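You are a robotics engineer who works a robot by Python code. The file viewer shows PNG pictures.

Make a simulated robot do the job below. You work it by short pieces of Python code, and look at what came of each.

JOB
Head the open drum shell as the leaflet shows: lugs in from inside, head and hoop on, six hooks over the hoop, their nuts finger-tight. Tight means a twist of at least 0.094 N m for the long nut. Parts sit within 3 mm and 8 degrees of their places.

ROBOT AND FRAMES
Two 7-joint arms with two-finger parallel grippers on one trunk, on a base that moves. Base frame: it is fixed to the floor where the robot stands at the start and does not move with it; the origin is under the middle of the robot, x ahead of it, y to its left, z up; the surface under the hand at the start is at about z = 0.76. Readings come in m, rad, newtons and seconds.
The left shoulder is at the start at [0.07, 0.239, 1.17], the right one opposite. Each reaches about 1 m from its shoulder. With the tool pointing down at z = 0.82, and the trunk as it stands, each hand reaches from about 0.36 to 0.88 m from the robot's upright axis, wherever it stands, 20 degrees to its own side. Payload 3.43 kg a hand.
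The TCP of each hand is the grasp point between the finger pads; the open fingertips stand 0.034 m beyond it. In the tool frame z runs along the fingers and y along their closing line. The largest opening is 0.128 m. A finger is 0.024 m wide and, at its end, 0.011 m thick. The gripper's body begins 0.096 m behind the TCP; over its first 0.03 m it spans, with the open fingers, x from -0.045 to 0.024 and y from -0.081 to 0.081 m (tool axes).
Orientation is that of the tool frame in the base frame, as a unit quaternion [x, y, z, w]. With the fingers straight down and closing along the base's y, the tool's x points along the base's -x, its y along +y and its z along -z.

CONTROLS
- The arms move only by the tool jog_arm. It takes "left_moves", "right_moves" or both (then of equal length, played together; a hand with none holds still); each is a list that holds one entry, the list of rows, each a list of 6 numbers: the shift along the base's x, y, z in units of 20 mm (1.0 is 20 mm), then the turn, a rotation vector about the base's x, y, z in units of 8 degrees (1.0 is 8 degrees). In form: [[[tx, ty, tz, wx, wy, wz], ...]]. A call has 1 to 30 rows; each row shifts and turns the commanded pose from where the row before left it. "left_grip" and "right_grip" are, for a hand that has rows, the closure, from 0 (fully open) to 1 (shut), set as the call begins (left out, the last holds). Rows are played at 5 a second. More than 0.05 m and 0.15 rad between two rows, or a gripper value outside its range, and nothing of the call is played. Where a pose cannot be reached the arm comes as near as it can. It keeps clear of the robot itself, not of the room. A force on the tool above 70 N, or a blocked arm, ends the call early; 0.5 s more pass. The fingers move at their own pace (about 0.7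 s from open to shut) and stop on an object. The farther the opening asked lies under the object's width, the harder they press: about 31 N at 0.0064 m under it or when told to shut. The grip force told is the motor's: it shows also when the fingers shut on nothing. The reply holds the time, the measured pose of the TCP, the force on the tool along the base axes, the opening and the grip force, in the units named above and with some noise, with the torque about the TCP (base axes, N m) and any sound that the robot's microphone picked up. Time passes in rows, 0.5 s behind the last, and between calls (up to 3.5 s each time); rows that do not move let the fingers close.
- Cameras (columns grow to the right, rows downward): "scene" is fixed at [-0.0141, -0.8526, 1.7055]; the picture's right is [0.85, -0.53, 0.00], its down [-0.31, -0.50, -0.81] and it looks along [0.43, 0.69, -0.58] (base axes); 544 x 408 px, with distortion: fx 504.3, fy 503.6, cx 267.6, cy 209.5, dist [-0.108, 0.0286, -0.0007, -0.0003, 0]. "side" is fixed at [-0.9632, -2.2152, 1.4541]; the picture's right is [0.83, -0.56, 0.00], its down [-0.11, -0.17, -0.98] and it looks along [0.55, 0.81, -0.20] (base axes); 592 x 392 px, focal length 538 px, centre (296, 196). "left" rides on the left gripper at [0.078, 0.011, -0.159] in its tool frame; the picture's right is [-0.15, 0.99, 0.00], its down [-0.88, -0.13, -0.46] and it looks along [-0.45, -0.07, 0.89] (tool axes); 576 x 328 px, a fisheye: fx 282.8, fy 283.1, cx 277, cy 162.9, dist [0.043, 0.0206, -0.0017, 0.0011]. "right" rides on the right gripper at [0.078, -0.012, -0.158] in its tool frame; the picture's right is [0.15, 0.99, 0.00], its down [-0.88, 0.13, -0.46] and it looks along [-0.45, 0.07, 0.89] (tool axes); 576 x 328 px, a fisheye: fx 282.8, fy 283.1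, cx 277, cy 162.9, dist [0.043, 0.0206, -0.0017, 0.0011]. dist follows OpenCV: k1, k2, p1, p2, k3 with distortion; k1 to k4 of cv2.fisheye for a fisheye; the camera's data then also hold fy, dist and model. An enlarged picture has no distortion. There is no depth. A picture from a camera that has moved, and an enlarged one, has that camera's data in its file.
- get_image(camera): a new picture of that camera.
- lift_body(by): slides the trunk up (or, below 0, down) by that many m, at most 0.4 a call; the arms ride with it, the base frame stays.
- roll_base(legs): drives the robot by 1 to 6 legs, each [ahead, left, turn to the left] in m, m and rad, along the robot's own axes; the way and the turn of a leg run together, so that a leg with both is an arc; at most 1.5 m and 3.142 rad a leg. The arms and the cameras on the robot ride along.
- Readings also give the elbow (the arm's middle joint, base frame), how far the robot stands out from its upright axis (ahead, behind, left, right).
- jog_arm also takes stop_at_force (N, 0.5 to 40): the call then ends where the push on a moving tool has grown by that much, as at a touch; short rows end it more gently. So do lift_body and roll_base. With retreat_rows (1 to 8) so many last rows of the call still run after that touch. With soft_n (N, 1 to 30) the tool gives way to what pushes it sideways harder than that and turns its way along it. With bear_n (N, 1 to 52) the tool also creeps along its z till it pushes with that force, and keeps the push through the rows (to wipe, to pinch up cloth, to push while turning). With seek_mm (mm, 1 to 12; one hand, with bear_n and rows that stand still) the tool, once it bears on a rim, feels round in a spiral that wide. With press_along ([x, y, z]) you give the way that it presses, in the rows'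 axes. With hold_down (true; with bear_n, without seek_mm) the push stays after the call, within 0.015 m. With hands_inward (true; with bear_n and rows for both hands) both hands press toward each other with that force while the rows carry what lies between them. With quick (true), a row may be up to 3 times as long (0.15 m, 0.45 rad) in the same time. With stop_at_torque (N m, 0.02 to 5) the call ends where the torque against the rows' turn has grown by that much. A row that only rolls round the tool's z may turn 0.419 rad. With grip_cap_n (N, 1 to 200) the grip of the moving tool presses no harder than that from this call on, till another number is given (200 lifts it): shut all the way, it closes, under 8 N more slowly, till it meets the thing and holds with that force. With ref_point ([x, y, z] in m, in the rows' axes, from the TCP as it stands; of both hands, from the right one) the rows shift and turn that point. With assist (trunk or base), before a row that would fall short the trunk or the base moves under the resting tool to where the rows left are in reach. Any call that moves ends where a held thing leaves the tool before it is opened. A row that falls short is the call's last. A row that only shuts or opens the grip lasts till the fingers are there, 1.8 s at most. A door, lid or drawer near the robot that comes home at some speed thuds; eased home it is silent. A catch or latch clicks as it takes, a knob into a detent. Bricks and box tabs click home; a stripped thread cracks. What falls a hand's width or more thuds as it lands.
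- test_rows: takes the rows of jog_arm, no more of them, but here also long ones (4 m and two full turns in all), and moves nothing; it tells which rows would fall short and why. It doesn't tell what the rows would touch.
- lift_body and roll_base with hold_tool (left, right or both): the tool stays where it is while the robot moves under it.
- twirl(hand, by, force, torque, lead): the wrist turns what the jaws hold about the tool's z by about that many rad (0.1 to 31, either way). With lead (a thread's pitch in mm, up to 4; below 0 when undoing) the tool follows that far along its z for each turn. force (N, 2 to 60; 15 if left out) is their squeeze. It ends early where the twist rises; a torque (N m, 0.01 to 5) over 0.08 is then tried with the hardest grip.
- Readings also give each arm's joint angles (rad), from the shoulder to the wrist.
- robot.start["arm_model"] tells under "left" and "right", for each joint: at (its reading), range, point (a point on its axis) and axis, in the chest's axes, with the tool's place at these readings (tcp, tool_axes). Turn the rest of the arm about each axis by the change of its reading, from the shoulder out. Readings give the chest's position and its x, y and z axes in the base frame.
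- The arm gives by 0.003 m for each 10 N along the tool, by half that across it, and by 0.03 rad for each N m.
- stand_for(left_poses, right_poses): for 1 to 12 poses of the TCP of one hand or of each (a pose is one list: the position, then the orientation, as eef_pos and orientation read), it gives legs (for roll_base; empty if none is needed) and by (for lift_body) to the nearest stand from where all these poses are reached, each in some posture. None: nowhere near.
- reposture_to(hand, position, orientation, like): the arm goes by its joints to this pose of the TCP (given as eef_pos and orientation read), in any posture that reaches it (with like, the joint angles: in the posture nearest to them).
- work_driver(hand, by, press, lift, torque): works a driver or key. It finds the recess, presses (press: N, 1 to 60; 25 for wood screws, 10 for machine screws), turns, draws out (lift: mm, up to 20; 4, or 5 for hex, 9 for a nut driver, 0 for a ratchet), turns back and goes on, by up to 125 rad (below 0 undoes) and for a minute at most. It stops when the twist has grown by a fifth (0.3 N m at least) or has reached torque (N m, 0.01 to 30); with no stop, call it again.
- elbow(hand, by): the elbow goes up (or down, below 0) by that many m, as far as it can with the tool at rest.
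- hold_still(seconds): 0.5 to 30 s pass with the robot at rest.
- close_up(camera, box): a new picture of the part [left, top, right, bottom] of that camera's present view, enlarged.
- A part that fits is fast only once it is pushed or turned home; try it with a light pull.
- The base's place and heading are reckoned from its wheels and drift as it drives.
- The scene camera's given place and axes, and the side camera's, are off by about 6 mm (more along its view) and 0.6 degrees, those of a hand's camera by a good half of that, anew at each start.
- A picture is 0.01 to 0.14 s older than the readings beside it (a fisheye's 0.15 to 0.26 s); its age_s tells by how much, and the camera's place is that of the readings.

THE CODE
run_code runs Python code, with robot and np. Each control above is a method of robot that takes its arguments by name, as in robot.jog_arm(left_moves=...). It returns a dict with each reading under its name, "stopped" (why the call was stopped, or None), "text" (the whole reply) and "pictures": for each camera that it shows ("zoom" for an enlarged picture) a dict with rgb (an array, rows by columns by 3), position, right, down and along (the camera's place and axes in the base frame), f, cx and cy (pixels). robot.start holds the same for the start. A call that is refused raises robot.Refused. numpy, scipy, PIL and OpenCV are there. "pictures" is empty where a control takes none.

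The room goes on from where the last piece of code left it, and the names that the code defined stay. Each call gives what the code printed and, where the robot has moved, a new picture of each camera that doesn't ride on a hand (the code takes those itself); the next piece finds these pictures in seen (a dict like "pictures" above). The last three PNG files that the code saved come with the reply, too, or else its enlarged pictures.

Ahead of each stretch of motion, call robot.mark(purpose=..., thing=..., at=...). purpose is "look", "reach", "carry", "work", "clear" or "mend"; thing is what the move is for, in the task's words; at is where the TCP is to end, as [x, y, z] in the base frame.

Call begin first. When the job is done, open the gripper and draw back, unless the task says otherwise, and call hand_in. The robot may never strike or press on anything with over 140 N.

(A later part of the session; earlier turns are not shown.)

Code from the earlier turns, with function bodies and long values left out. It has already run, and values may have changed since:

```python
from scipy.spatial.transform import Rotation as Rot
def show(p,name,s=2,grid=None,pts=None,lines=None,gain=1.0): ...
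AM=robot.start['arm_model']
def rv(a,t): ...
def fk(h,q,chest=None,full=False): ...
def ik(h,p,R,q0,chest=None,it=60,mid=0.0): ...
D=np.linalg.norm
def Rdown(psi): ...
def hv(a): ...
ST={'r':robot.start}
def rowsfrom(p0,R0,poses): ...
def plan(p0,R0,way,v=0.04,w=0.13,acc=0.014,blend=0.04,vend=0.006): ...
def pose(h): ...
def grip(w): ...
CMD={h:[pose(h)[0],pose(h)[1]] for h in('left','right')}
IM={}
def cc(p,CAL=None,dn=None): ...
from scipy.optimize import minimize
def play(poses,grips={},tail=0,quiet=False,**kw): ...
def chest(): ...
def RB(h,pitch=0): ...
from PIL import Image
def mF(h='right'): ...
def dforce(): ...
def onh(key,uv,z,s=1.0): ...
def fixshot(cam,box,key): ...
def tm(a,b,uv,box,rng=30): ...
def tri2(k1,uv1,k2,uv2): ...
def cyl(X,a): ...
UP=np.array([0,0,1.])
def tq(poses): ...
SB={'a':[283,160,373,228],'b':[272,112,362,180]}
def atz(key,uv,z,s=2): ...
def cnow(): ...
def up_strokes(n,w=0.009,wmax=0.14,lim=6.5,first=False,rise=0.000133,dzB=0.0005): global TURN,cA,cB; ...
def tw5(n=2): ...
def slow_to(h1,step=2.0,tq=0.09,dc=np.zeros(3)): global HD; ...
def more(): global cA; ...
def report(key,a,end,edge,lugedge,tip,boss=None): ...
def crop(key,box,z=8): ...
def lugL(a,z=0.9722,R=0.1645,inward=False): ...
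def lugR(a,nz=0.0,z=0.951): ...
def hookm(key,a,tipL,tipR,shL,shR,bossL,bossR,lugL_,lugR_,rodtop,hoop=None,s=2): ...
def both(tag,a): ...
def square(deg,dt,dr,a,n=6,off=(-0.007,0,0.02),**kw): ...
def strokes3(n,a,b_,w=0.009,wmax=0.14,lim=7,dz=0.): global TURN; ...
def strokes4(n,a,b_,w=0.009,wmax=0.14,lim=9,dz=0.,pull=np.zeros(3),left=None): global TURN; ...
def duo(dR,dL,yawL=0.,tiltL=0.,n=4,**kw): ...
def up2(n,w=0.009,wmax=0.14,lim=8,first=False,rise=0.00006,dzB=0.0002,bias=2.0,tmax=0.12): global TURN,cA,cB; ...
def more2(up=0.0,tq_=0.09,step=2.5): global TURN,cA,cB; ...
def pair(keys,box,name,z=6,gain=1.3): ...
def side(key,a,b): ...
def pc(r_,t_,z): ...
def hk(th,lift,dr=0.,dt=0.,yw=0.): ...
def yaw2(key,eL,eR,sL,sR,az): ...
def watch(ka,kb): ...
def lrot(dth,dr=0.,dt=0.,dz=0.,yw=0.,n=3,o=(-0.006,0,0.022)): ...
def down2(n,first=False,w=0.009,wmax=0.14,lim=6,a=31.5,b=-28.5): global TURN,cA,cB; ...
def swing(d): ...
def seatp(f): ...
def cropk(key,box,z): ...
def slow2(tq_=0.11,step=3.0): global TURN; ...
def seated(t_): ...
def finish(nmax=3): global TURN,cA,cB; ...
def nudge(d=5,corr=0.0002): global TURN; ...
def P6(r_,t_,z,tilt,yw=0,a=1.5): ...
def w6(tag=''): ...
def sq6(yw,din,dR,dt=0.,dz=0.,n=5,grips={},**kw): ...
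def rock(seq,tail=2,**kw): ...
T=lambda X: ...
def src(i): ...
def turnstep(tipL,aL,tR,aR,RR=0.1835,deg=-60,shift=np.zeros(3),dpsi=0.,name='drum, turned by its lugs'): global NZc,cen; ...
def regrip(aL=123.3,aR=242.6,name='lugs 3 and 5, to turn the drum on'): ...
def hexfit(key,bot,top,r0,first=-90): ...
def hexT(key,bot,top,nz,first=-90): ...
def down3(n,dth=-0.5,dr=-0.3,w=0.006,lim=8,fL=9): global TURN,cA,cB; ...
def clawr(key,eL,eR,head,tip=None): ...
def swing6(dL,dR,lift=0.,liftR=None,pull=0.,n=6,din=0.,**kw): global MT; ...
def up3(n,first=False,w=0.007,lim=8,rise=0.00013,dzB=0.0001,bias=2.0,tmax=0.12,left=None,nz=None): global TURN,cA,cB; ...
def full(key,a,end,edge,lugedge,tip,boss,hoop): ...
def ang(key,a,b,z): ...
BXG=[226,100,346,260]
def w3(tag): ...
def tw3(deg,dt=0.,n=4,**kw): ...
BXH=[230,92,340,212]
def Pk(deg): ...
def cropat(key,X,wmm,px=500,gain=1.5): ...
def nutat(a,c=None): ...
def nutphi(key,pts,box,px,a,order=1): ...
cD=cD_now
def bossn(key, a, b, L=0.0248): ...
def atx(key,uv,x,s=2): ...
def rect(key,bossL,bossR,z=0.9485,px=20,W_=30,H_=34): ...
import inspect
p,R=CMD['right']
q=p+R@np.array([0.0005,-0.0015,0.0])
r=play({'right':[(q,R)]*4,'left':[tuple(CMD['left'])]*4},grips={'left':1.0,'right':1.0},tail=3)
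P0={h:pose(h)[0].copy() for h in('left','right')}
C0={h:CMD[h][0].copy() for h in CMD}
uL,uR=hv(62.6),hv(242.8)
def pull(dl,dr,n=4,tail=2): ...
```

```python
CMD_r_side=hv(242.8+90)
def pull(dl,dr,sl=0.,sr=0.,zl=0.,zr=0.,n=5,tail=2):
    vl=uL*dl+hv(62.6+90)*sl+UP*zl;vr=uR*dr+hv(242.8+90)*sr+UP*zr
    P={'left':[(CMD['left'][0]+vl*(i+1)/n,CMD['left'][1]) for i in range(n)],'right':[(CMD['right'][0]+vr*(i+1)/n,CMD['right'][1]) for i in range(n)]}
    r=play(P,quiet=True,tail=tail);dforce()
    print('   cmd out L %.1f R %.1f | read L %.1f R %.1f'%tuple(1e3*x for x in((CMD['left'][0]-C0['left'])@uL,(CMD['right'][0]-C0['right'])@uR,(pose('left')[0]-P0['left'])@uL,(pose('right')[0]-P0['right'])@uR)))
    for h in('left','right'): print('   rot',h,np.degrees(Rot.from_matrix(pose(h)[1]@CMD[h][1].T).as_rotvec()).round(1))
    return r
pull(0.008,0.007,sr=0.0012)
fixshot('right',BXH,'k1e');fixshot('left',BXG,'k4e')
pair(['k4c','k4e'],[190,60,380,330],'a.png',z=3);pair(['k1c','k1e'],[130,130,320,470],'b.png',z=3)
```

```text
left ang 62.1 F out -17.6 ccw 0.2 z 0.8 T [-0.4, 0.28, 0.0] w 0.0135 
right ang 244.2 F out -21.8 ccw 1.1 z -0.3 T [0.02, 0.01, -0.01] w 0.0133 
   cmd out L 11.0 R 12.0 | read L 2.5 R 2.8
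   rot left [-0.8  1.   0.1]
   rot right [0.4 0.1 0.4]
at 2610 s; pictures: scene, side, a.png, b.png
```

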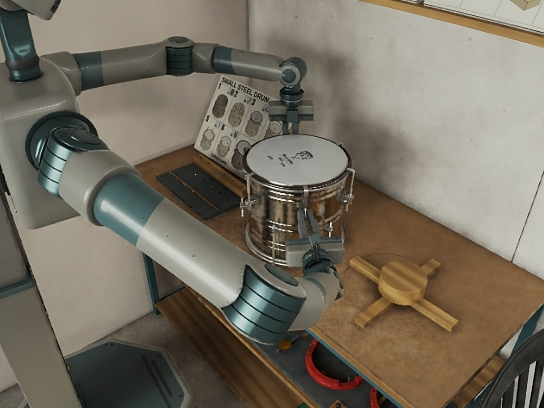

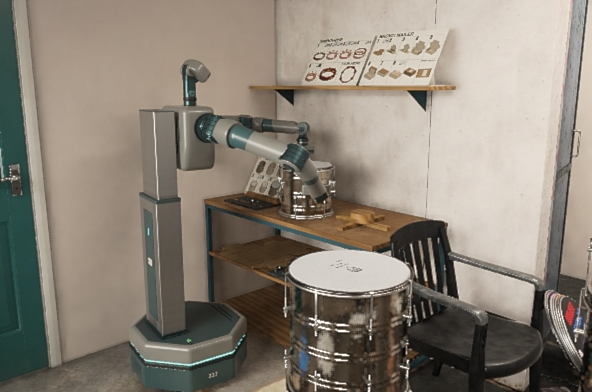

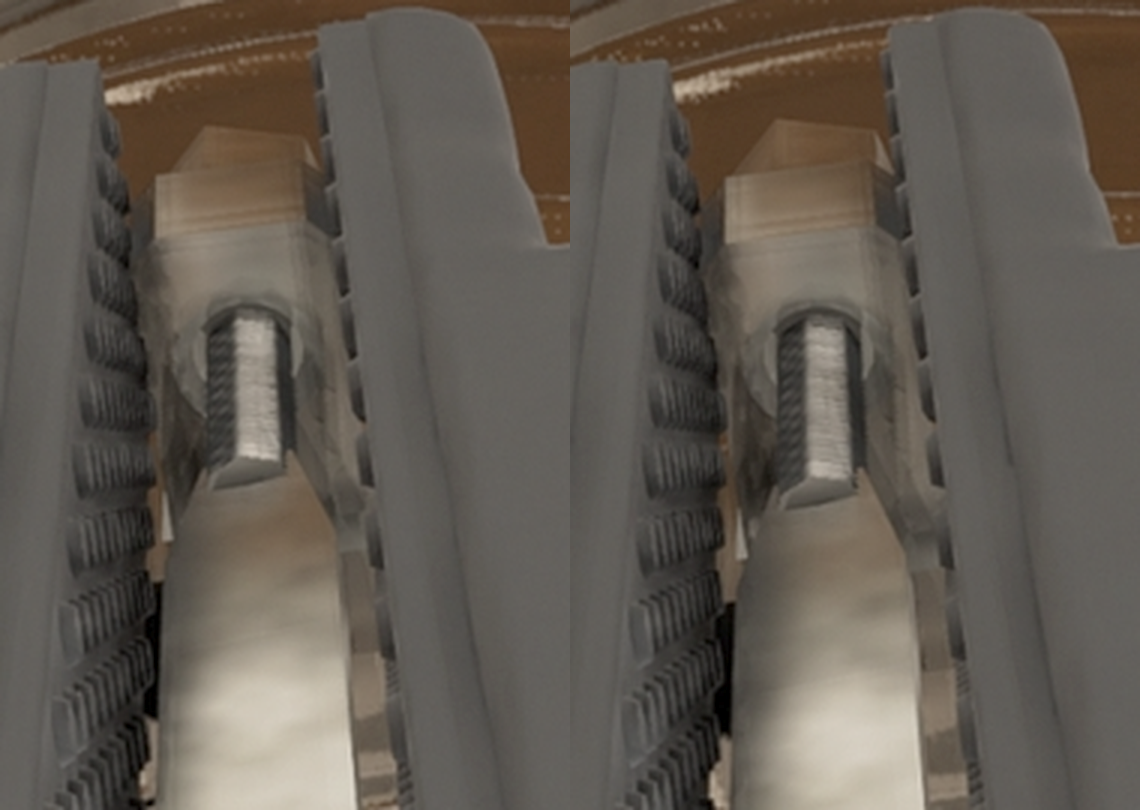

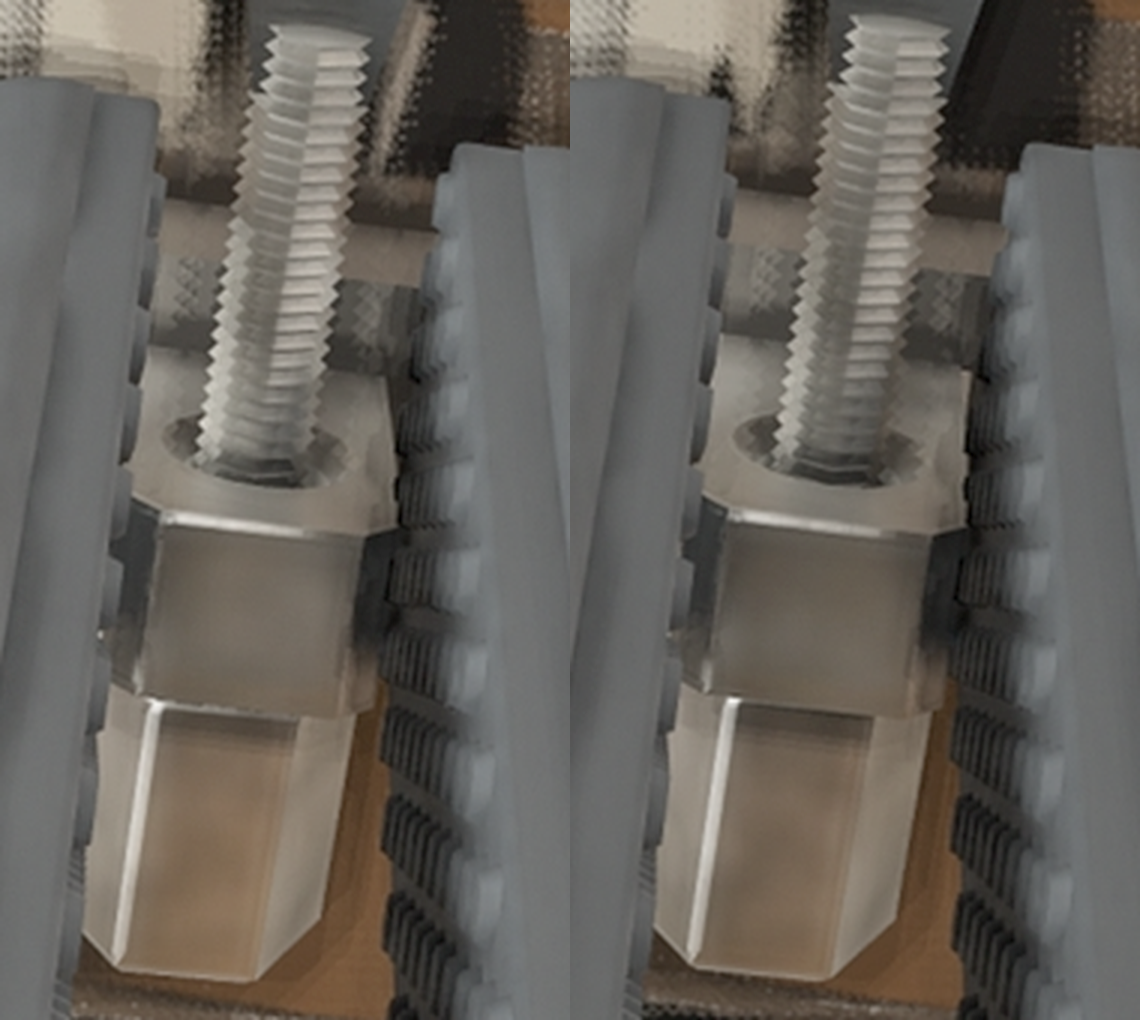

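```python
pull(0.0045,0.004,n=4,tail=3)
fixshot('right',BXH,'k1f');fixshot('left',BXG,'k4f')
pair(['k4c','k4f'],[190,60,380,330],'a.png',z=3);pair(['k1c','k1f'],[130,130,320,470],'b.png',z=3)
for k in 'def':
    print(k,'L tip',tm('k4c','k4'+k,(535,260),(-50,-40,50,40),10),'boss',tm('k4c','k4'+k,(630,520),(-16,-60,14,60),12),'| R tip',tm('k1c','k1'+k,(430,680),(-80,-80,70,80),10),'boss',tm('k1c','k1'+k,(390,440),(-20,-60,14,60),10),tm('k1c','k1'+k,(515,450),(-16,-60,20,60),10))
```

```text
left ang 62.1 F out -23.0 ccw 0.5 z 0.1 T [-0.7, 0.27, 0.08] w 0.0134 
right ang 244.2 F out -18.4 ccw 0.1 z 0.5 T [0.04, -0.02, -0.02] w 0.0133 
   cmd out L 15.5 R 16.0 | read L 3.4 R 8.6
   rot left [-1.5  1.2  0.1]
   rot right [ 0.5 -0.1  0.4]
d L tip (array([-0.2,  0.1]), 0.97) boss (array([0.2, 1.9]), 0.95) | R tip (array([ 1.2, -0.4]), 0.92) boss (array([ 3.9, -1.9]), 0.92) (array([ 1.6, -2.8]), 0.82)
e L tip (array([-0.4,  2.1]), 0.87) boss (array([0.1, 0.7]), 0.81) | R tip (array([ 2. , -0.8]), 0.85) boss (array([ 6.3, -5.8]), 0.87) (array([ 2.8, -7.1]), 0.73)
f L tip (array([-0.6,  5.6]), 0.8) boss (array([1.4, 4.8]), 0.61) | R tip (array([  2., -20.]), 0.64) boss (array([  6., -20.]), 0.67) (array([  6., -20.]), 0.58)
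at 2612 s; pictures: scene, side, a.png, b.png
```

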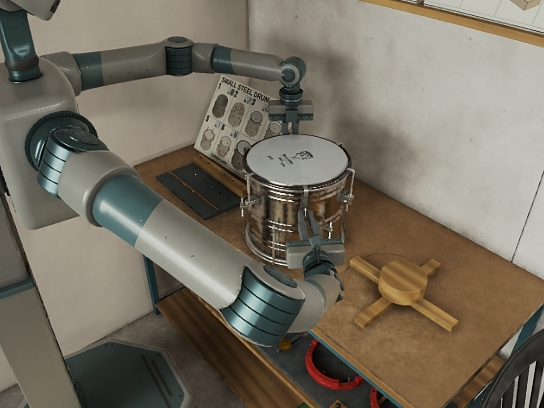

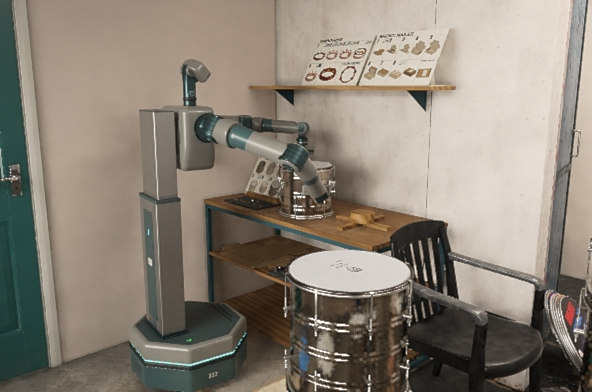

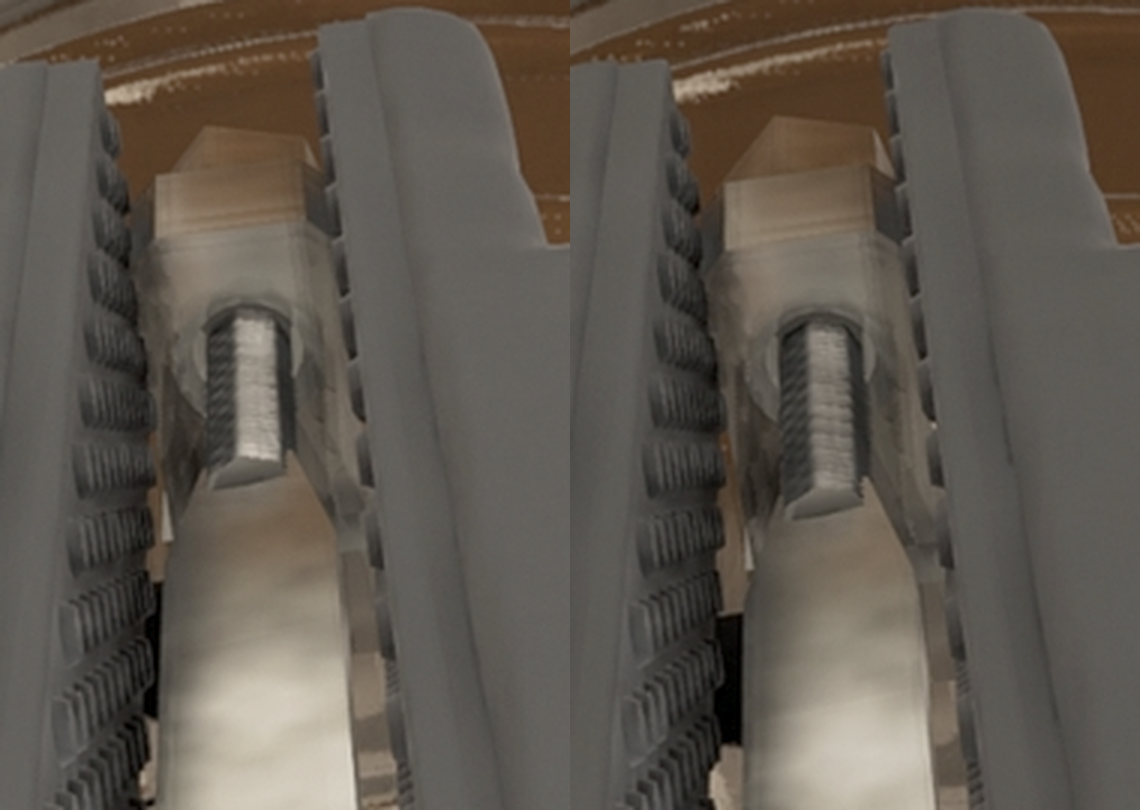

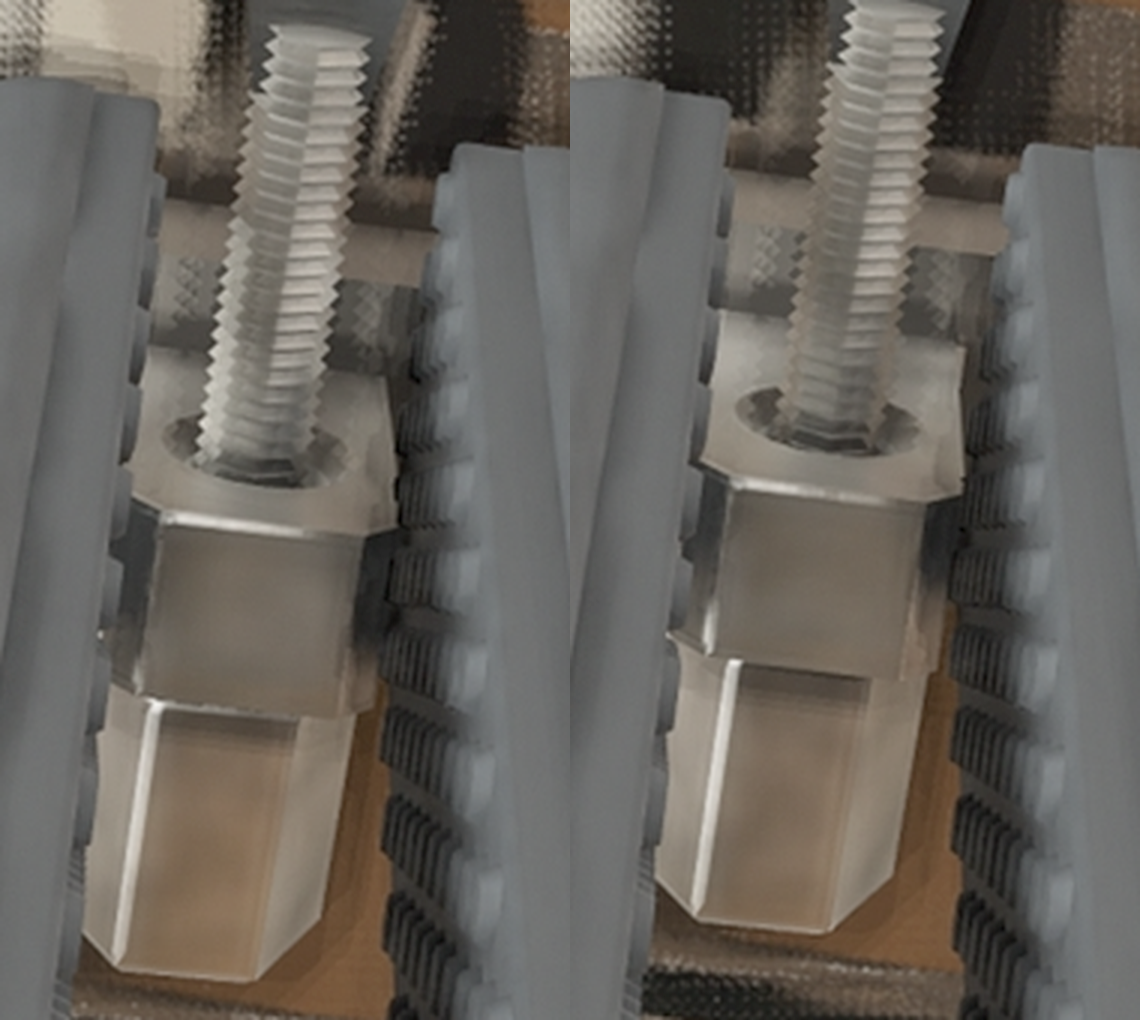

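```python
fixshot('left',BXG,'k4g')
pull(-0.0125,-0.0085,n=4,tail=1)
F={h:mF(h) for h in('left','right')}
robot.mark(purpose='clear',thing='lugs 4 and 1',at=list(map(float,CMD['left'][0])))
r=play({'right':[tuple(CMD['right'])]*2,'left':[tuple(CMD['left'])]*2},grips={'left':grip(0.034),'right':grip(0.036)},tail=1)
fixshot('right',BXH,'k1h');fixshot('left',BXG,'k4h')
pair(['k4a','k4h'],[190,60,380,330],'a.png',z=3);show(cc(IM['k1h']),'b.png',2,gain=1.4);show(cc(IM['k4h']),'c.png',2,gain=1.4)
```

```text
left ang 62.0 F out -2.1 ccw 0.4 z 1.0 T [-0.32, 0.04, 0.01] w 0.0135 
right ang 244.3 F out 1.0 ccw -2.6 z 2.5 T [0.08, -0.02, 0.13] w 0.0133 
   cmd out L 3.0 R 7.5 | read L 4.0 R 8.5
   rot left [-0.5  0.6  0.6]
   rot right [ 0.4 -0.1  0.5]
r t 2613.7 p [ 0.5954 -0.0486  0.9545] psi 94.8 F [-0.69, -0.26, 0.86] T [-0.02, 0.05, 0.02] w 0.0363 0.1 err [-2.6  0.3 -3.5] [ 0.4  0.  -0.1] rows 3
l t 2613.7 p [0.7596 0.2721 0.972 ] psi -118.4 F [-0.54, -0.63, -0.12] T [0.03, -0.05, -0.01] w 0.0342 0.1 err [-0.5  1.  -0.4] [0.2 0.4 0.6] rows 3
  >> stops so far: 1
at 2614 s; pictures: scene, side, a.png, b.png, c.png
```

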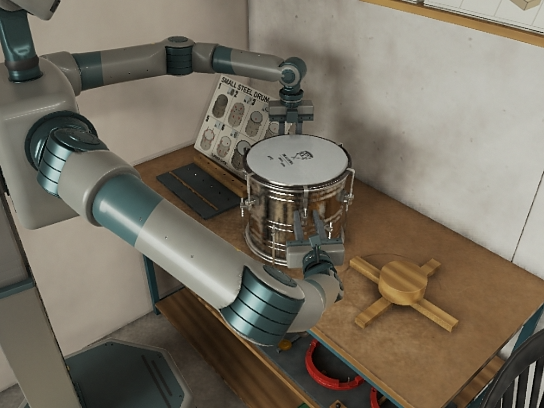

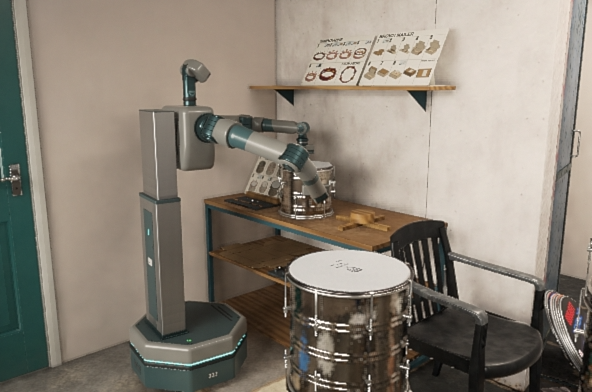

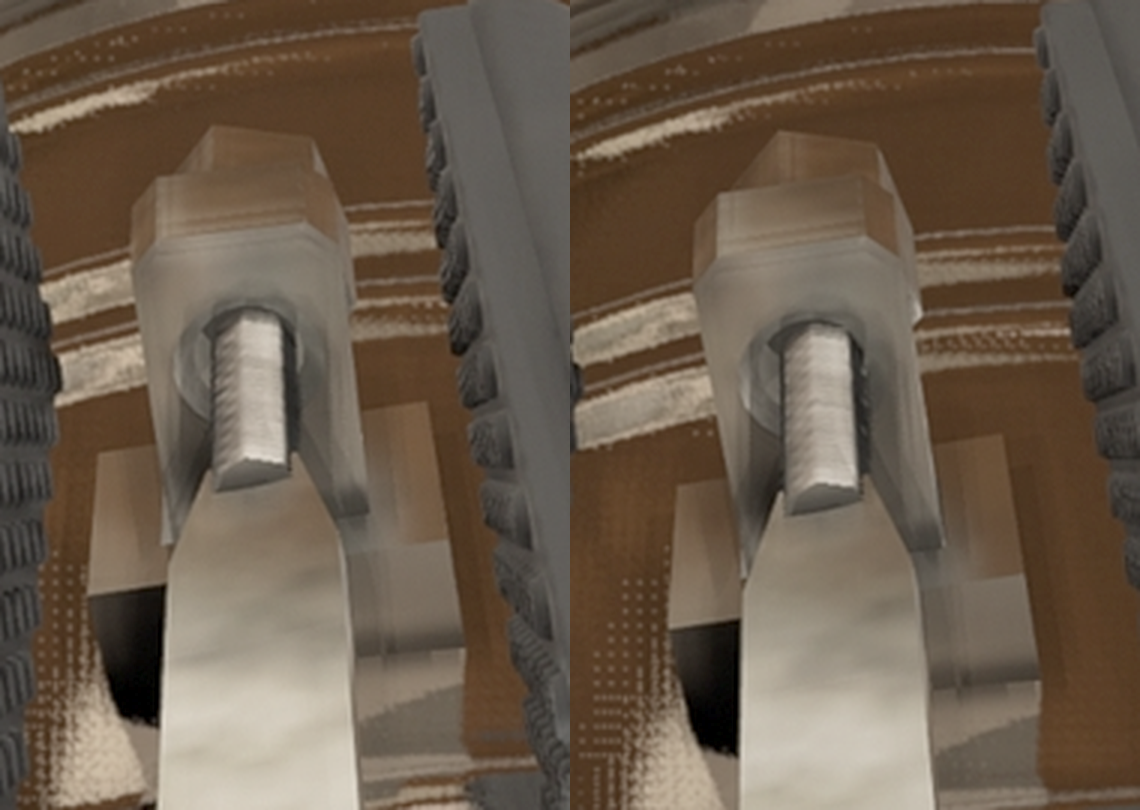

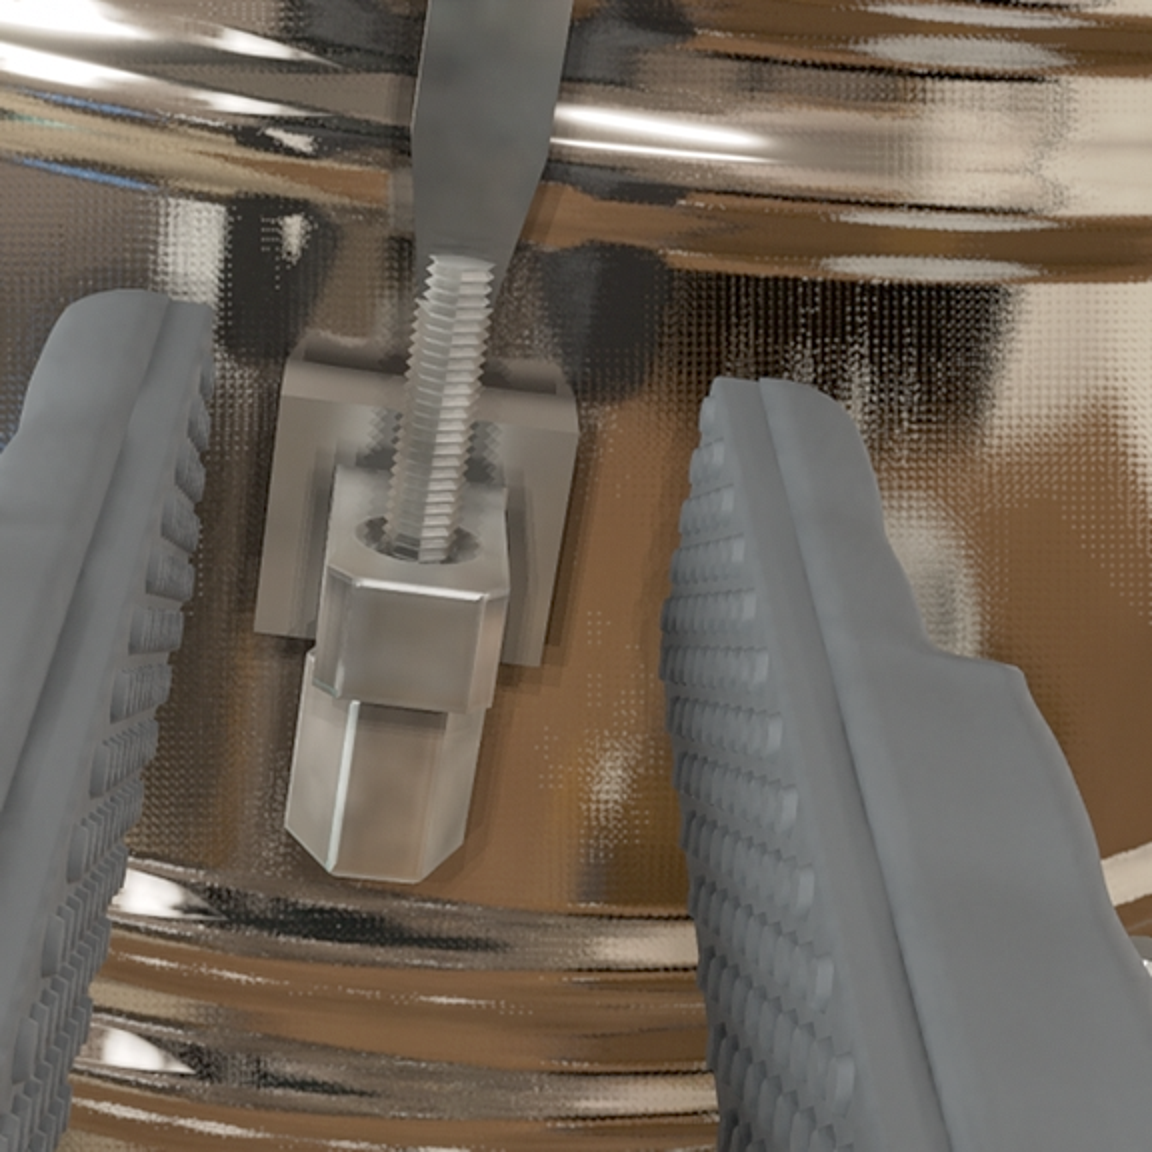

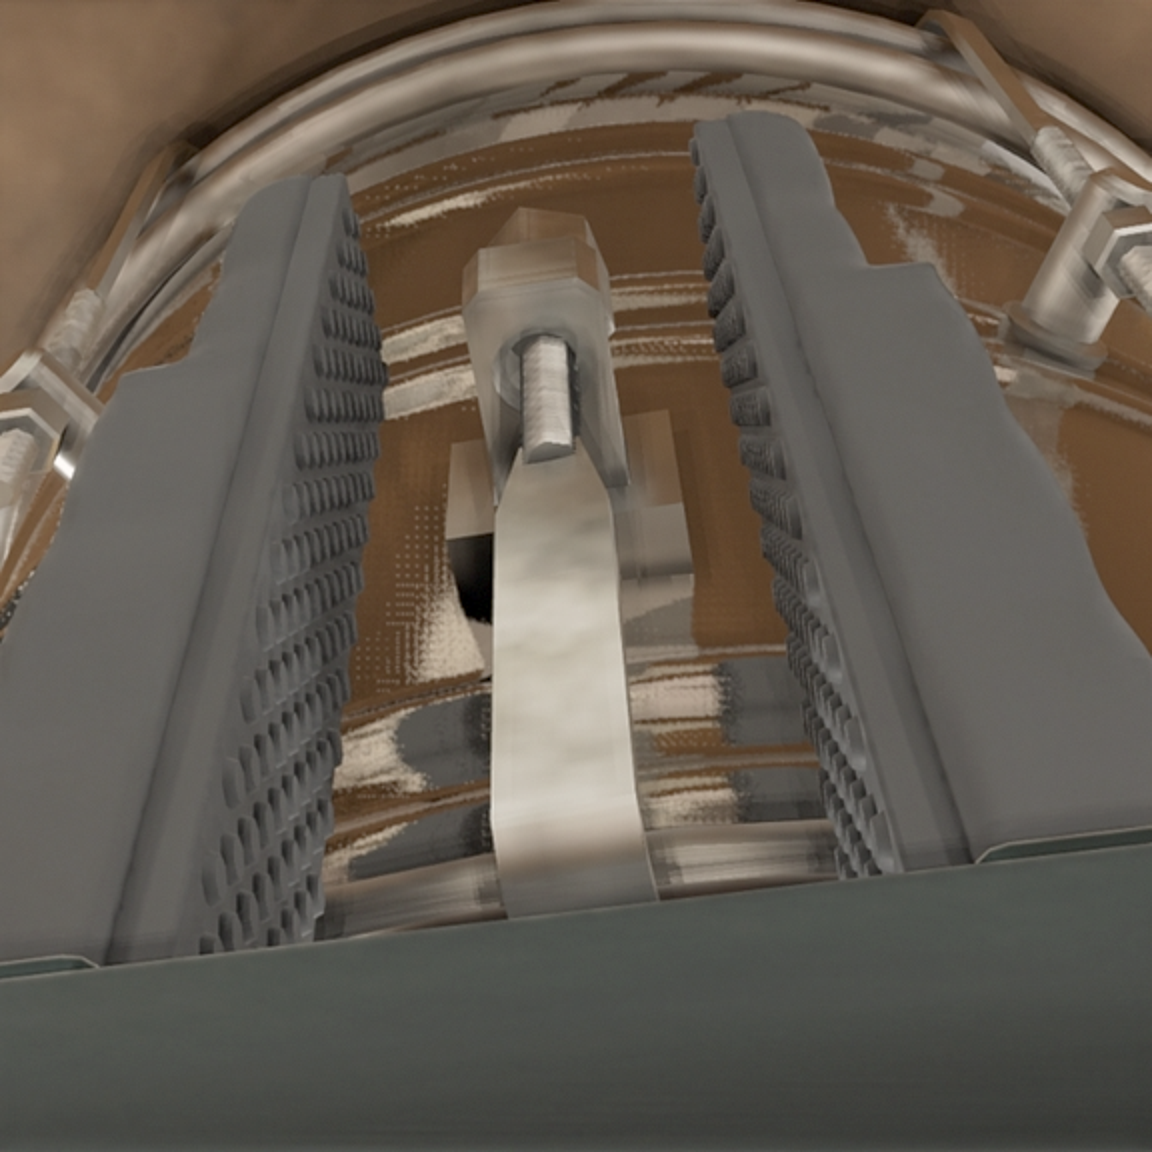

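```python
a=rect('k4a',(440,517),(676,480));b=rect('k4h',(447,540),(683,503))
o=Image.new('RGB',(a.width*2,a.height));o.paste(a,(0,0));o.paste(b,(a.width,0));o.save('a.png')
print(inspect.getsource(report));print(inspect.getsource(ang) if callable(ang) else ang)
```

```text
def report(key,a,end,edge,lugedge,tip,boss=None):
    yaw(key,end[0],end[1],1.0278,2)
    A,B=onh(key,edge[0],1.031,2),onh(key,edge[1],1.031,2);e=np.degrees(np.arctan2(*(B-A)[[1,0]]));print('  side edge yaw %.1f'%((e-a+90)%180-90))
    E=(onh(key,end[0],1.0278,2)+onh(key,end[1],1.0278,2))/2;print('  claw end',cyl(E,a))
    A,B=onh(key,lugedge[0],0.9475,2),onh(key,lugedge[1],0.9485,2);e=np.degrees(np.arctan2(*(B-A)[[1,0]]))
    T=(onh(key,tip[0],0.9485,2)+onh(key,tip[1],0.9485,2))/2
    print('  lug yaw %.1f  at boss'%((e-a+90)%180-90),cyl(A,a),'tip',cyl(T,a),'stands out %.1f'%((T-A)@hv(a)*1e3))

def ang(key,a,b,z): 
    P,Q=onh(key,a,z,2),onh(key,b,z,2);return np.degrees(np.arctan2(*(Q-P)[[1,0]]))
at 2614 s; pictures: a.png
```

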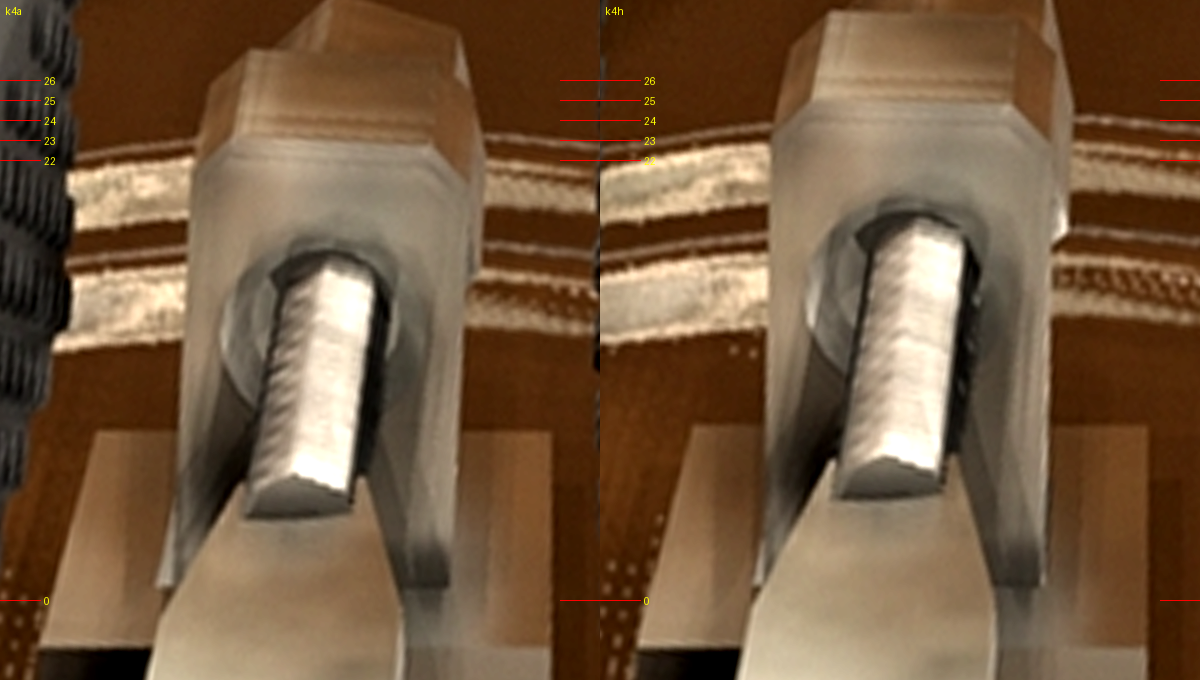

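```python
B0=(onh('k4a',(440,517),0.953,2)+onh('k4a',(676,480),0.953,2))/2;B1=(onh('k4h',(447,540),0.953,2)+onh('k4h',(683,503),0.953,2))/2
print(cyl(B0,62.6),cyl(B1,62.6))
pr,Rr=CMD['right'];pl,Rl=CMD['left']
def at(a,R,z): return np.r_[(cD+hv(a)*R)[:2],z]
wayR=[(pr-Rr[:,2]*0.04,Rr,0.015),(at(268,0.25,0.99),rv([0,0,1],np.radians(-25))@RB(62.8,55),0.06),(at(302.6,0.215,1.0),Rdown(122.6))]
PR=plan(pr,Rr,wayR,v=0.04,w=0.13)
wayL=[(pl+UP*0.113,Rl)]
print(len(PR))
rows=rowsfrom(pr,Rr,PR)
t=robot.test_rows(right_moves=[rows[:30]]);print(t['text'])
print(ST['r']['right_joint_pos'] if 'right_joint_pos' in ST['r'] else [k for k in ST['r'].keys()])
```

```text
r 144.1 t 1.6 z 953.0 r 143.7 t 2.0 z 953.0
25
right hand would fall short: row 7, 8, 9, 10, 11 (row 7: joint 3, 5 at its end (1 is at the shoulder); short by 0.005 m and 0.052 rad; another posture of the arm reaches the last pose; with assist the robot looks for a place from which the rows are in reach)
['stopped', 'text', 'clock', 'left_eef_pos', 'left_orientation', 'left_ft_force', 'left_mean force', 'left_ft_torque', 'left_gripper_width', 'left_gripper_force', 'left_joint angles', 'left_elbow', 'right_eef_pos', 'right_orientation', 'right_ft_force', 'right_mean force', 'right_ft_torque', 'right_gripper_width', 'right_gripper_force', 'right_joint angles', 'right_elbow', "left joints allow a turn about the tool's z of", "right joints allow a turn about the tool's z of", 'trunk travel left (down, up)', 'robot x, y, heading', 'stands out', 'chest position', 'chest axes', 'stops so far', 'pictures']
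at 2614 s; pictures: scene, side
```

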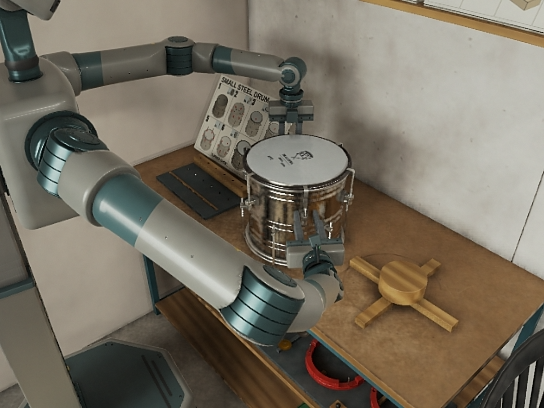

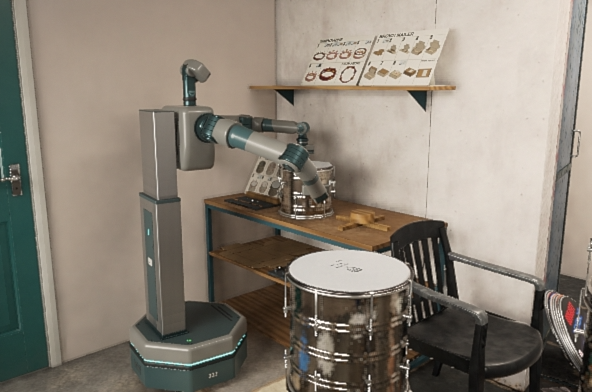

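```python
print(ST['r']['right_joint angles'],ST['r']['right_elbow'],ST['r']["right joints allow a turn about the tool's z of"])
print([j['range'] for j in robot.start['arm_model']['right']['joints']] if 'joints' in robot.start['arm_model']['right'] else robot.start['arm_model']['right'].keys())
for hm,pm,am,Rm,zm in ((62.8,55,262,0.235,0.99),(75,55,268,0.24,0.99),(62.8,70,265,0.235,0.99),(50,65,268,0.235,0.99),(75,75,270,0.235,0.99)):
    way=[(pr-Rr[:,2]*0.035,Rr,0.015),(at(am,Rm,zm),RB(hm,pm),0.06),(at(302.6,0.215,1.0),Rdown(122.6))]
    P=plan(pr,Rr,way,v=0.04,w=0.13);print(hm,pm,len(P),tq({'right':P[:30]})[:260])
```

```text
[1.066, 1.194, -1.766, 1.719, -2.587, -0.749, 0.539] [0.2553, -0.3972, 1.1574] [2.793, -3.665]
dict_keys(['at', 'range', 'point', 'axis', 'slides', 'tcp', 'tool_axes'])
62.8 55 27 right hand would fall short: row 6, 7, 8, 9, 10 (row 6: joint 3, 5 at its end (1 is at the shoulder); short by 0.006 m and 0.07 rad; another posture of the arm reaches the last pose; with assist the robot looks for a place from which the rows are in reach)
75 55 29 right hand would fall short: row 6, 7, 8, 9, 10 (row 6: joint 3, 5 at its end (1 is at the shoulder); short by 0.007 m and 0.07 rad; another posture of the arm reaches the last pose; with assist the robot looks for a place from which the rows are in reach)
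62.8 70 29 right hand would fall short: row 6, 7, 8, 9, 10, 11 (row 6: joint 3, 5 at its end (1 is at the shoulder); short by 0.004 m and 0.052 rad; another posture of the arm reaches the last pose; with assist the robot looks for a place from which the rows are in reach
50 65 27 right hand would fall short: row 7, 8, 9, 10, 11 (row 7: joint 3, 5 at its end (1 is at the shoulder); short by 0.011 m and 0.14 rad; another posture of the arm reaches the last pose; with assist the robot looks for a place from which the rows are in reach)
75 75 31 right hand would fall short: row 6, 7, 8, 9, 10, 11, 12 (row 6: joint 3, 5 at its end (1 is at the shoulder); short by 0.005 m and 0.07 rad; another posture of the arm reaches the last pose; with assist the robot looks for a place from which the rows are in re
at 2614 s; pictures: scene, side
```

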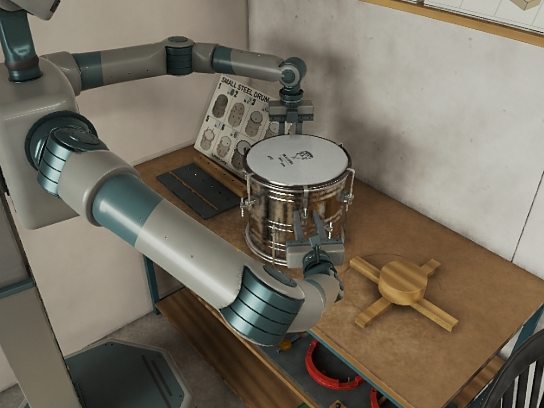

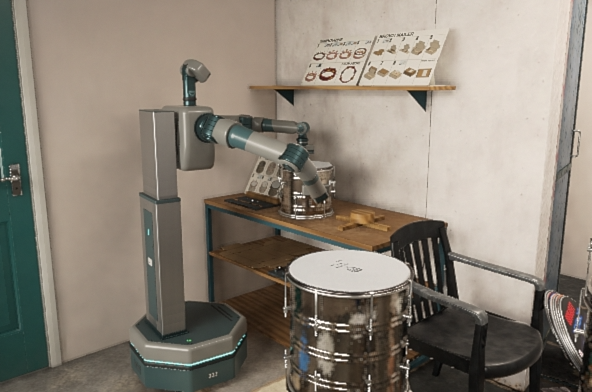

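```python
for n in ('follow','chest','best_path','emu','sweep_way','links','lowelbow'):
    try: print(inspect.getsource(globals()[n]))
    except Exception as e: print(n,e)
q0=np.array(ST['r']['right_joint angles']);ch=chest()
rng_=np.random.default_rng(0);rg=np.array(AM['right']['range'])
for nm,Rg in (('out',Rdown(122.6)),('in',Rdown(-57.4)),('p60',RB(122.6,60))):
    S=[]
    for k in range(60):
        q,e=ik('right',at(302.6,0.1645,0.972),Rg,np.clip(q0+rng_.normal(size=7)*1.0,rg[:,0],rg[:,1]),ch,mid=0.1)
        if e<1e-3: S.append(q)
    S.sort(key=lambda q:D(q-q0))
    for q in S[:1]+S[len(S)//2:len(S)//2+1]+S[-1:]: print(nm,q.round(2),fk('right',q,ch,True)[2][3].round(3))
```

```text
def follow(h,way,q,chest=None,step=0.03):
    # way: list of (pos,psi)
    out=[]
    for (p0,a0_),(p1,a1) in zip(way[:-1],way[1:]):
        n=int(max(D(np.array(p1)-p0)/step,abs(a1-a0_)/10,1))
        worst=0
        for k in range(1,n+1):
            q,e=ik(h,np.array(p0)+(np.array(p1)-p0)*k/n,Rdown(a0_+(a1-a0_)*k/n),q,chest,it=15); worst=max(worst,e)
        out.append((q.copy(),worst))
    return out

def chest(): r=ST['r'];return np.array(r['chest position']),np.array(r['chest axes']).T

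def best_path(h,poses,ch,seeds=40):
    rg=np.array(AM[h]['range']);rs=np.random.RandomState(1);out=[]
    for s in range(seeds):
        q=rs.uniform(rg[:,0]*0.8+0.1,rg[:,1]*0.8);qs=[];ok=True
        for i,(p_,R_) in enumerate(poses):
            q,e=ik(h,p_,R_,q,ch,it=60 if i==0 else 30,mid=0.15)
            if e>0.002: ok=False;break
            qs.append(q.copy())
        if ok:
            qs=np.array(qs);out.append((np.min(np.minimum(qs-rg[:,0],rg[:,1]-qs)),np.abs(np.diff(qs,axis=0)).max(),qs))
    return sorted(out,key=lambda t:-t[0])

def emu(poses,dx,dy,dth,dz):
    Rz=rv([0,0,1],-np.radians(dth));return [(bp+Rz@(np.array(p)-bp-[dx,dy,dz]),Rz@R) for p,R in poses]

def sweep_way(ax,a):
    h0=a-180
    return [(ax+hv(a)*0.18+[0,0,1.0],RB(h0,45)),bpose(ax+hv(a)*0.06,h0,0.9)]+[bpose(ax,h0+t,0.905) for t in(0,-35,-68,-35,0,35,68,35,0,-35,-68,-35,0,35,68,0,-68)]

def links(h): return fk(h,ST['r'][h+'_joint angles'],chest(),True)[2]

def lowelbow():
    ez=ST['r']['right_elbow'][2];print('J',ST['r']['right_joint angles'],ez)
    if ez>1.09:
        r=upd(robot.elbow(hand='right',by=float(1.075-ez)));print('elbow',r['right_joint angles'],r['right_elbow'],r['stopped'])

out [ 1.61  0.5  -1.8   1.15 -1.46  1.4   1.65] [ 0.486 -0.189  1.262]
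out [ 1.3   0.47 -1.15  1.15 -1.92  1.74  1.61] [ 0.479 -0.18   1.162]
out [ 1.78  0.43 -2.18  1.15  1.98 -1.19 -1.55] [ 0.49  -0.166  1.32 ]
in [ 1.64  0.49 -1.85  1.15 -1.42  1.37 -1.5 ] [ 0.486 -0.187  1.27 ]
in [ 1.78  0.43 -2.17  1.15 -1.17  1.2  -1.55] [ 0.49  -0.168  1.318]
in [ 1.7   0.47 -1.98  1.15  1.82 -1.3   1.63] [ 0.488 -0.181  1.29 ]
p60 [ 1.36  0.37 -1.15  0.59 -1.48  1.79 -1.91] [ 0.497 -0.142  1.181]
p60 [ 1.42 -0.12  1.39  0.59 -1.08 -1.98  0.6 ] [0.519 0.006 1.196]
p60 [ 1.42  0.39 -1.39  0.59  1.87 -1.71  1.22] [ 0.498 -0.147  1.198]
at 2614 s; pictures: none, as the robot has not moved
```

```python
off=pose('right')[0]-fk('right',q0,ch)[0]
pb=pr-Rr[:,2]*0.035
qb,e=ik('right',pb-off,Rr,q0,ch);print(qb.round(2),e)
qe,e=ik('right',at(302.6,0.215,1.0)-off,Rdown(122.6),np.array([1.4,0.6,-1.4,1.2,-1.8,1.6,1.6]),ch);print(qe.round(2),e)
def clear(p,R):
    pts=[p+R@np.array(v) for v in [(sx*0.012,sy*0.03,0.034) for sx in(-1,1) for sy in(-1,1)]+[(x,y,-0.096) for x in(-0.045,0.024) for y in(-0.081,0,0.081)]+[(0.1,0,-0.15)]]
    return min(np.hypot(max(0,np.hypot(*(q-cD)[:2])-0.168),max(0,q[2]-1.031)) for q in pts)
PJ=[]
for t in np.linspace(0,1,13):
    q=qb+(qe-qb)*t;p,R=fk('right',q,ch);p=p+off;PJ.append((p,R));print('%.2f'%t,p.round(3),'az %.0f R %.3f'%(np.degrees(np.arctan2(*(p-cD)[[1,0]]))%360,np.hypot(*(p-cD)[:2])),'z',R[:,2].round(2),'clear %.3f'%clear(p,R),'q6 %.2f'%q[5])
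```

```text
[ 1.08  1.25 -1.79  1.71 -2.63 -0.8   0.58] 4.919319203809913e-06
[ 1.46  0.49 -1.37  0.99 -1.74  1.65  1.49] 0.00012100201844517756
0.00 [ 0.582 -0.08   0.958] az 244 R 0.227 z [ 0.46  0.89 -0.  ] clear 0.027 q6 -0.80
0.08 [ 0.651 -0.087  0.945] az 262 R 0.213 z [ 0.58  0.81 -0.1 ] clear 0.001 q6 -0.60
0.17 [ 0.713 -0.098  0.936] az 278 R 0.224 z [ 0.69  0.7  -0.2 ] clear 0.012 q6 -0.39
0.25 [ 0.766 -0.111  0.931] az 290 R 0.250 z [ 0.76  0.57 -0.3 ] clear 0.043 q6 -0.19
0.33 [ 0.809 -0.124  0.928] az 297 R 0.279 z [ 0.8   0.45 -0.4 ] clear 0.048 q6 0.01
0.42 [ 0.842 -0.135  0.927] az 302 R 0.304 z [ 0.81  0.32 -0.5 ] clear 0.043 q6 0.22
0.50 [ 0.863 -0.141  0.927] az 304 R 0.321 z [ 0.77  0.21 -0.6 ] clear 0.044 q6 0.42
0.58 [ 0.874 -0.142  0.93 ] az 306 R 0.328 z [ 0.71  0.12 -0.7 ] clear 0.048 q6 0.63
0.67 [ 0.874 -0.136  0.934] az 307 R 0.323 z [ 0.61  0.06 -0.79] clear 0.051 q6 0.83
0.75 [ 0.866 -0.124  0.943] az 307 R 0.308 z [ 0.49  0.01 -0.87] clear 0.051 q6 1.03
0.83 [ 0.849 -0.105  0.956] az 306 R 0.284 z [ 0.34 -0.   -0.94] clear 0.052 q6 1.24
0.92 [ 0.826 -0.083  0.975] az 305 R 0.252 z [ 0.17 -0.01 -0.98] clear 0.044 q6 1.44
1.00 [ 0.798 -0.057  1.   ] az 303 R 0.215 z [ 0. -0. -1.] clear 0.037 q6 1.65
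at 2614 s; pictures: none, as the robot has not moved
```

```python
def jpath(qm,n=16):
    out=[]
    for t in np.linspace(0,1,n+1):
        q=(1-t)**2*qb+2*t*(1-t)*qm+t*t*qe;p,R=fk('right',q,ch);out.append((p+off,R,q))
    return out
def cost(x):
    J=jpath(x);c=0
    for i,(p,R,q) in enumerate(J):
        t=i/16;need=0.027+0.03*min(1,t*4,(1-t)*4)
        c+=max(0,need-clear(p,R))**2*3000+max(0,0.955-p[2])**2*3000+max(0,p[0]-0.83)**2*1000+np.sum(np.maximum(0,0.2-np.minimum(q-rg[:,0],rg[:,1]-q))**2)*10
    c+=sum(D(a[0]-b[0])+0.1*D(Rot.from_matrix(a[1]@b[1].T).as_rotvec()) for a,b in zip(J[:-1],J[1:]))
    return c+0.02*D(x-(qb+qe)/2)**2
res=minimize(cost,(qb+qe)/2,method='Powell',options=dict(maxiter=15));qm=res.x;J=jpath(qm)
for p,R,q in J[::2]: print(p.round(3),'az %.0f R %.3f'%(np.degrees(np.arctan2(*(p-cD)[[1,0]]))%360,np.hypot(*(p-cD)[:2])),'z',R[:,2].round(2),'clear %.3f'%clear(p,R),q.round(2))
way=[(pb,Rr,0.012)]+[(p,R,0.02) for p,R,q in J[2:-1:2]]+[(at(302.6,0.215,1.0),Rdown(122.6))]
PR=plan(pr,Rr,way,v=0.04,w=0.13);print(len(PR));print(tq({'right':PR[:30]}))
```

```text
[ 0.582 -0.08   0.958] az 244 R 0.227 z [ 0.46  0.89 -0.  ] clear 0.027 [ 1.08  1.25 -1.79  1.71 -2.63 -0.8   0.58]
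[ 0.616 -0.126  0.992] az 255 R 0.258 z [ 0.69  0.72 -0.08] clear 0.046 [ 1.13  1.36 -1.75  1.85 -2.32 -0.52  0.65]
[ 0.634 -0.157  0.995] az 260 R 0.285 z [ 0.78  0.58 -0.24] clear 0.071 [ 1.18  1.42 -1.71  1.93 -2.06 -0.23  0.73]
[ 0.646 -0.173  0.981] az 263 R 0.299 z [ 0.76  0.49 -0.43] clear 0.085 [ 1.23  1.41 -1.67  1.93 -1.87  0.06  0.82]
[ 0.662 -0.176  0.965] az 266 R 0.301 z [ 0.67  0.43 -0.61] clear 0.089 [ 1.28  1.34 -1.62  1.88 -1.73  0.36  0.92]
[ 0.69  -0.171  0.956] az 271 R 0.295 z [ 0.53  0.37 -0.77] clear 0.087 [ 1.33  1.22 -1.56  1.76 -1.64  0.67  1.04]
[ 0.729 -0.155  0.958] az 279 R 0.283 z [ 0.37  0.28 -0.89] clear 0.067 [ 1.37  1.04 -1.5   1.57 -1.62  0.99  1.18]
[ 0.771 -0.121  0.973] az 290 R 0.260 z [ 0.2   0.15 -0.97] clear 0.062 [ 1.42  0.79 -1.44  1.31 -1.65  1.31  1.33]
[ 0.798 -0.057  1.   ] az 303 R 0.215 z [ 0. -0. -1.] clear 0.037 [ 1.46  0.49 -1.37  0.99 -1.74  1.65  1.49]
23
every row is in reach
at 2614 s; pictures: scene, side
```

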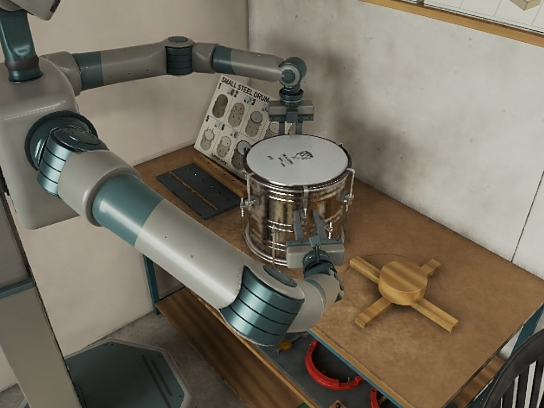

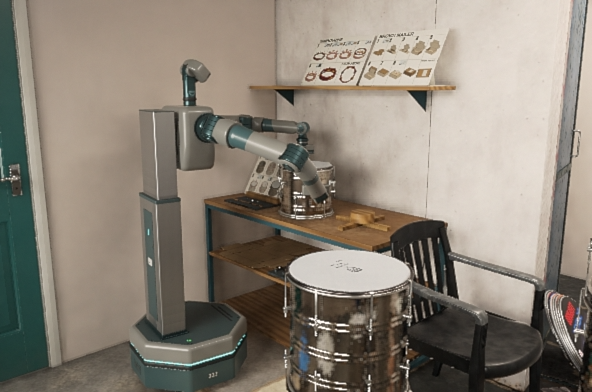

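```python
robot.mark(purpose='mend',thing='lugs 5 and 2 (draw them fully home)',at=list(map(float,at(302.6,0.215,1.0))))
PL=plan(pl,Rl,[(pl+UP*0.111,Rl)],v=0.02)
print(len(PL),len(PR))
r=play({'left':PL,'right':PR},tail=1)
print(r['right_joint angles'],r['right_elbow'],r['left_elbow'])
fixshot('left',BXH,'k4t');fixshot('right',BXG,'k2a')
show(cc(IM['k4t']),'a.png',2,gain=1.4);show(cc(IM['k2a']),'b.png',2,gain=1.4)
```

```text
7 23
l t 2619.1 p [0.7579 0.2725 1.082 ] psi -118.4 F [-1.3, 0.2, -0.6] T [-0.01, 0.01, 0.0] w 0.0342 0.1 err [-2.2  1.4 -1.4] [0.  0.4 0.6] rows 24
r t 2619.1 p [ 0.7965 -0.0565  0.9969] psi 122.5 F [0.2, 0.2, 0.5] T [0.02, 0.0, -0.01] w 0.0363 0.1 err [-1.2  0.8 -3.1] [ 0.1 -0.3 -0.1] rows 24
  >> stops so far: 1
[1.716, 0.494, -1.925, 1.031, -1.316, 1.388, 1.494] [0.4835, -0.1842, 1.286] [0.5125, 0.5107, 1.286]
at 2619 s; pictures: scene, side, a.png, b.png
```

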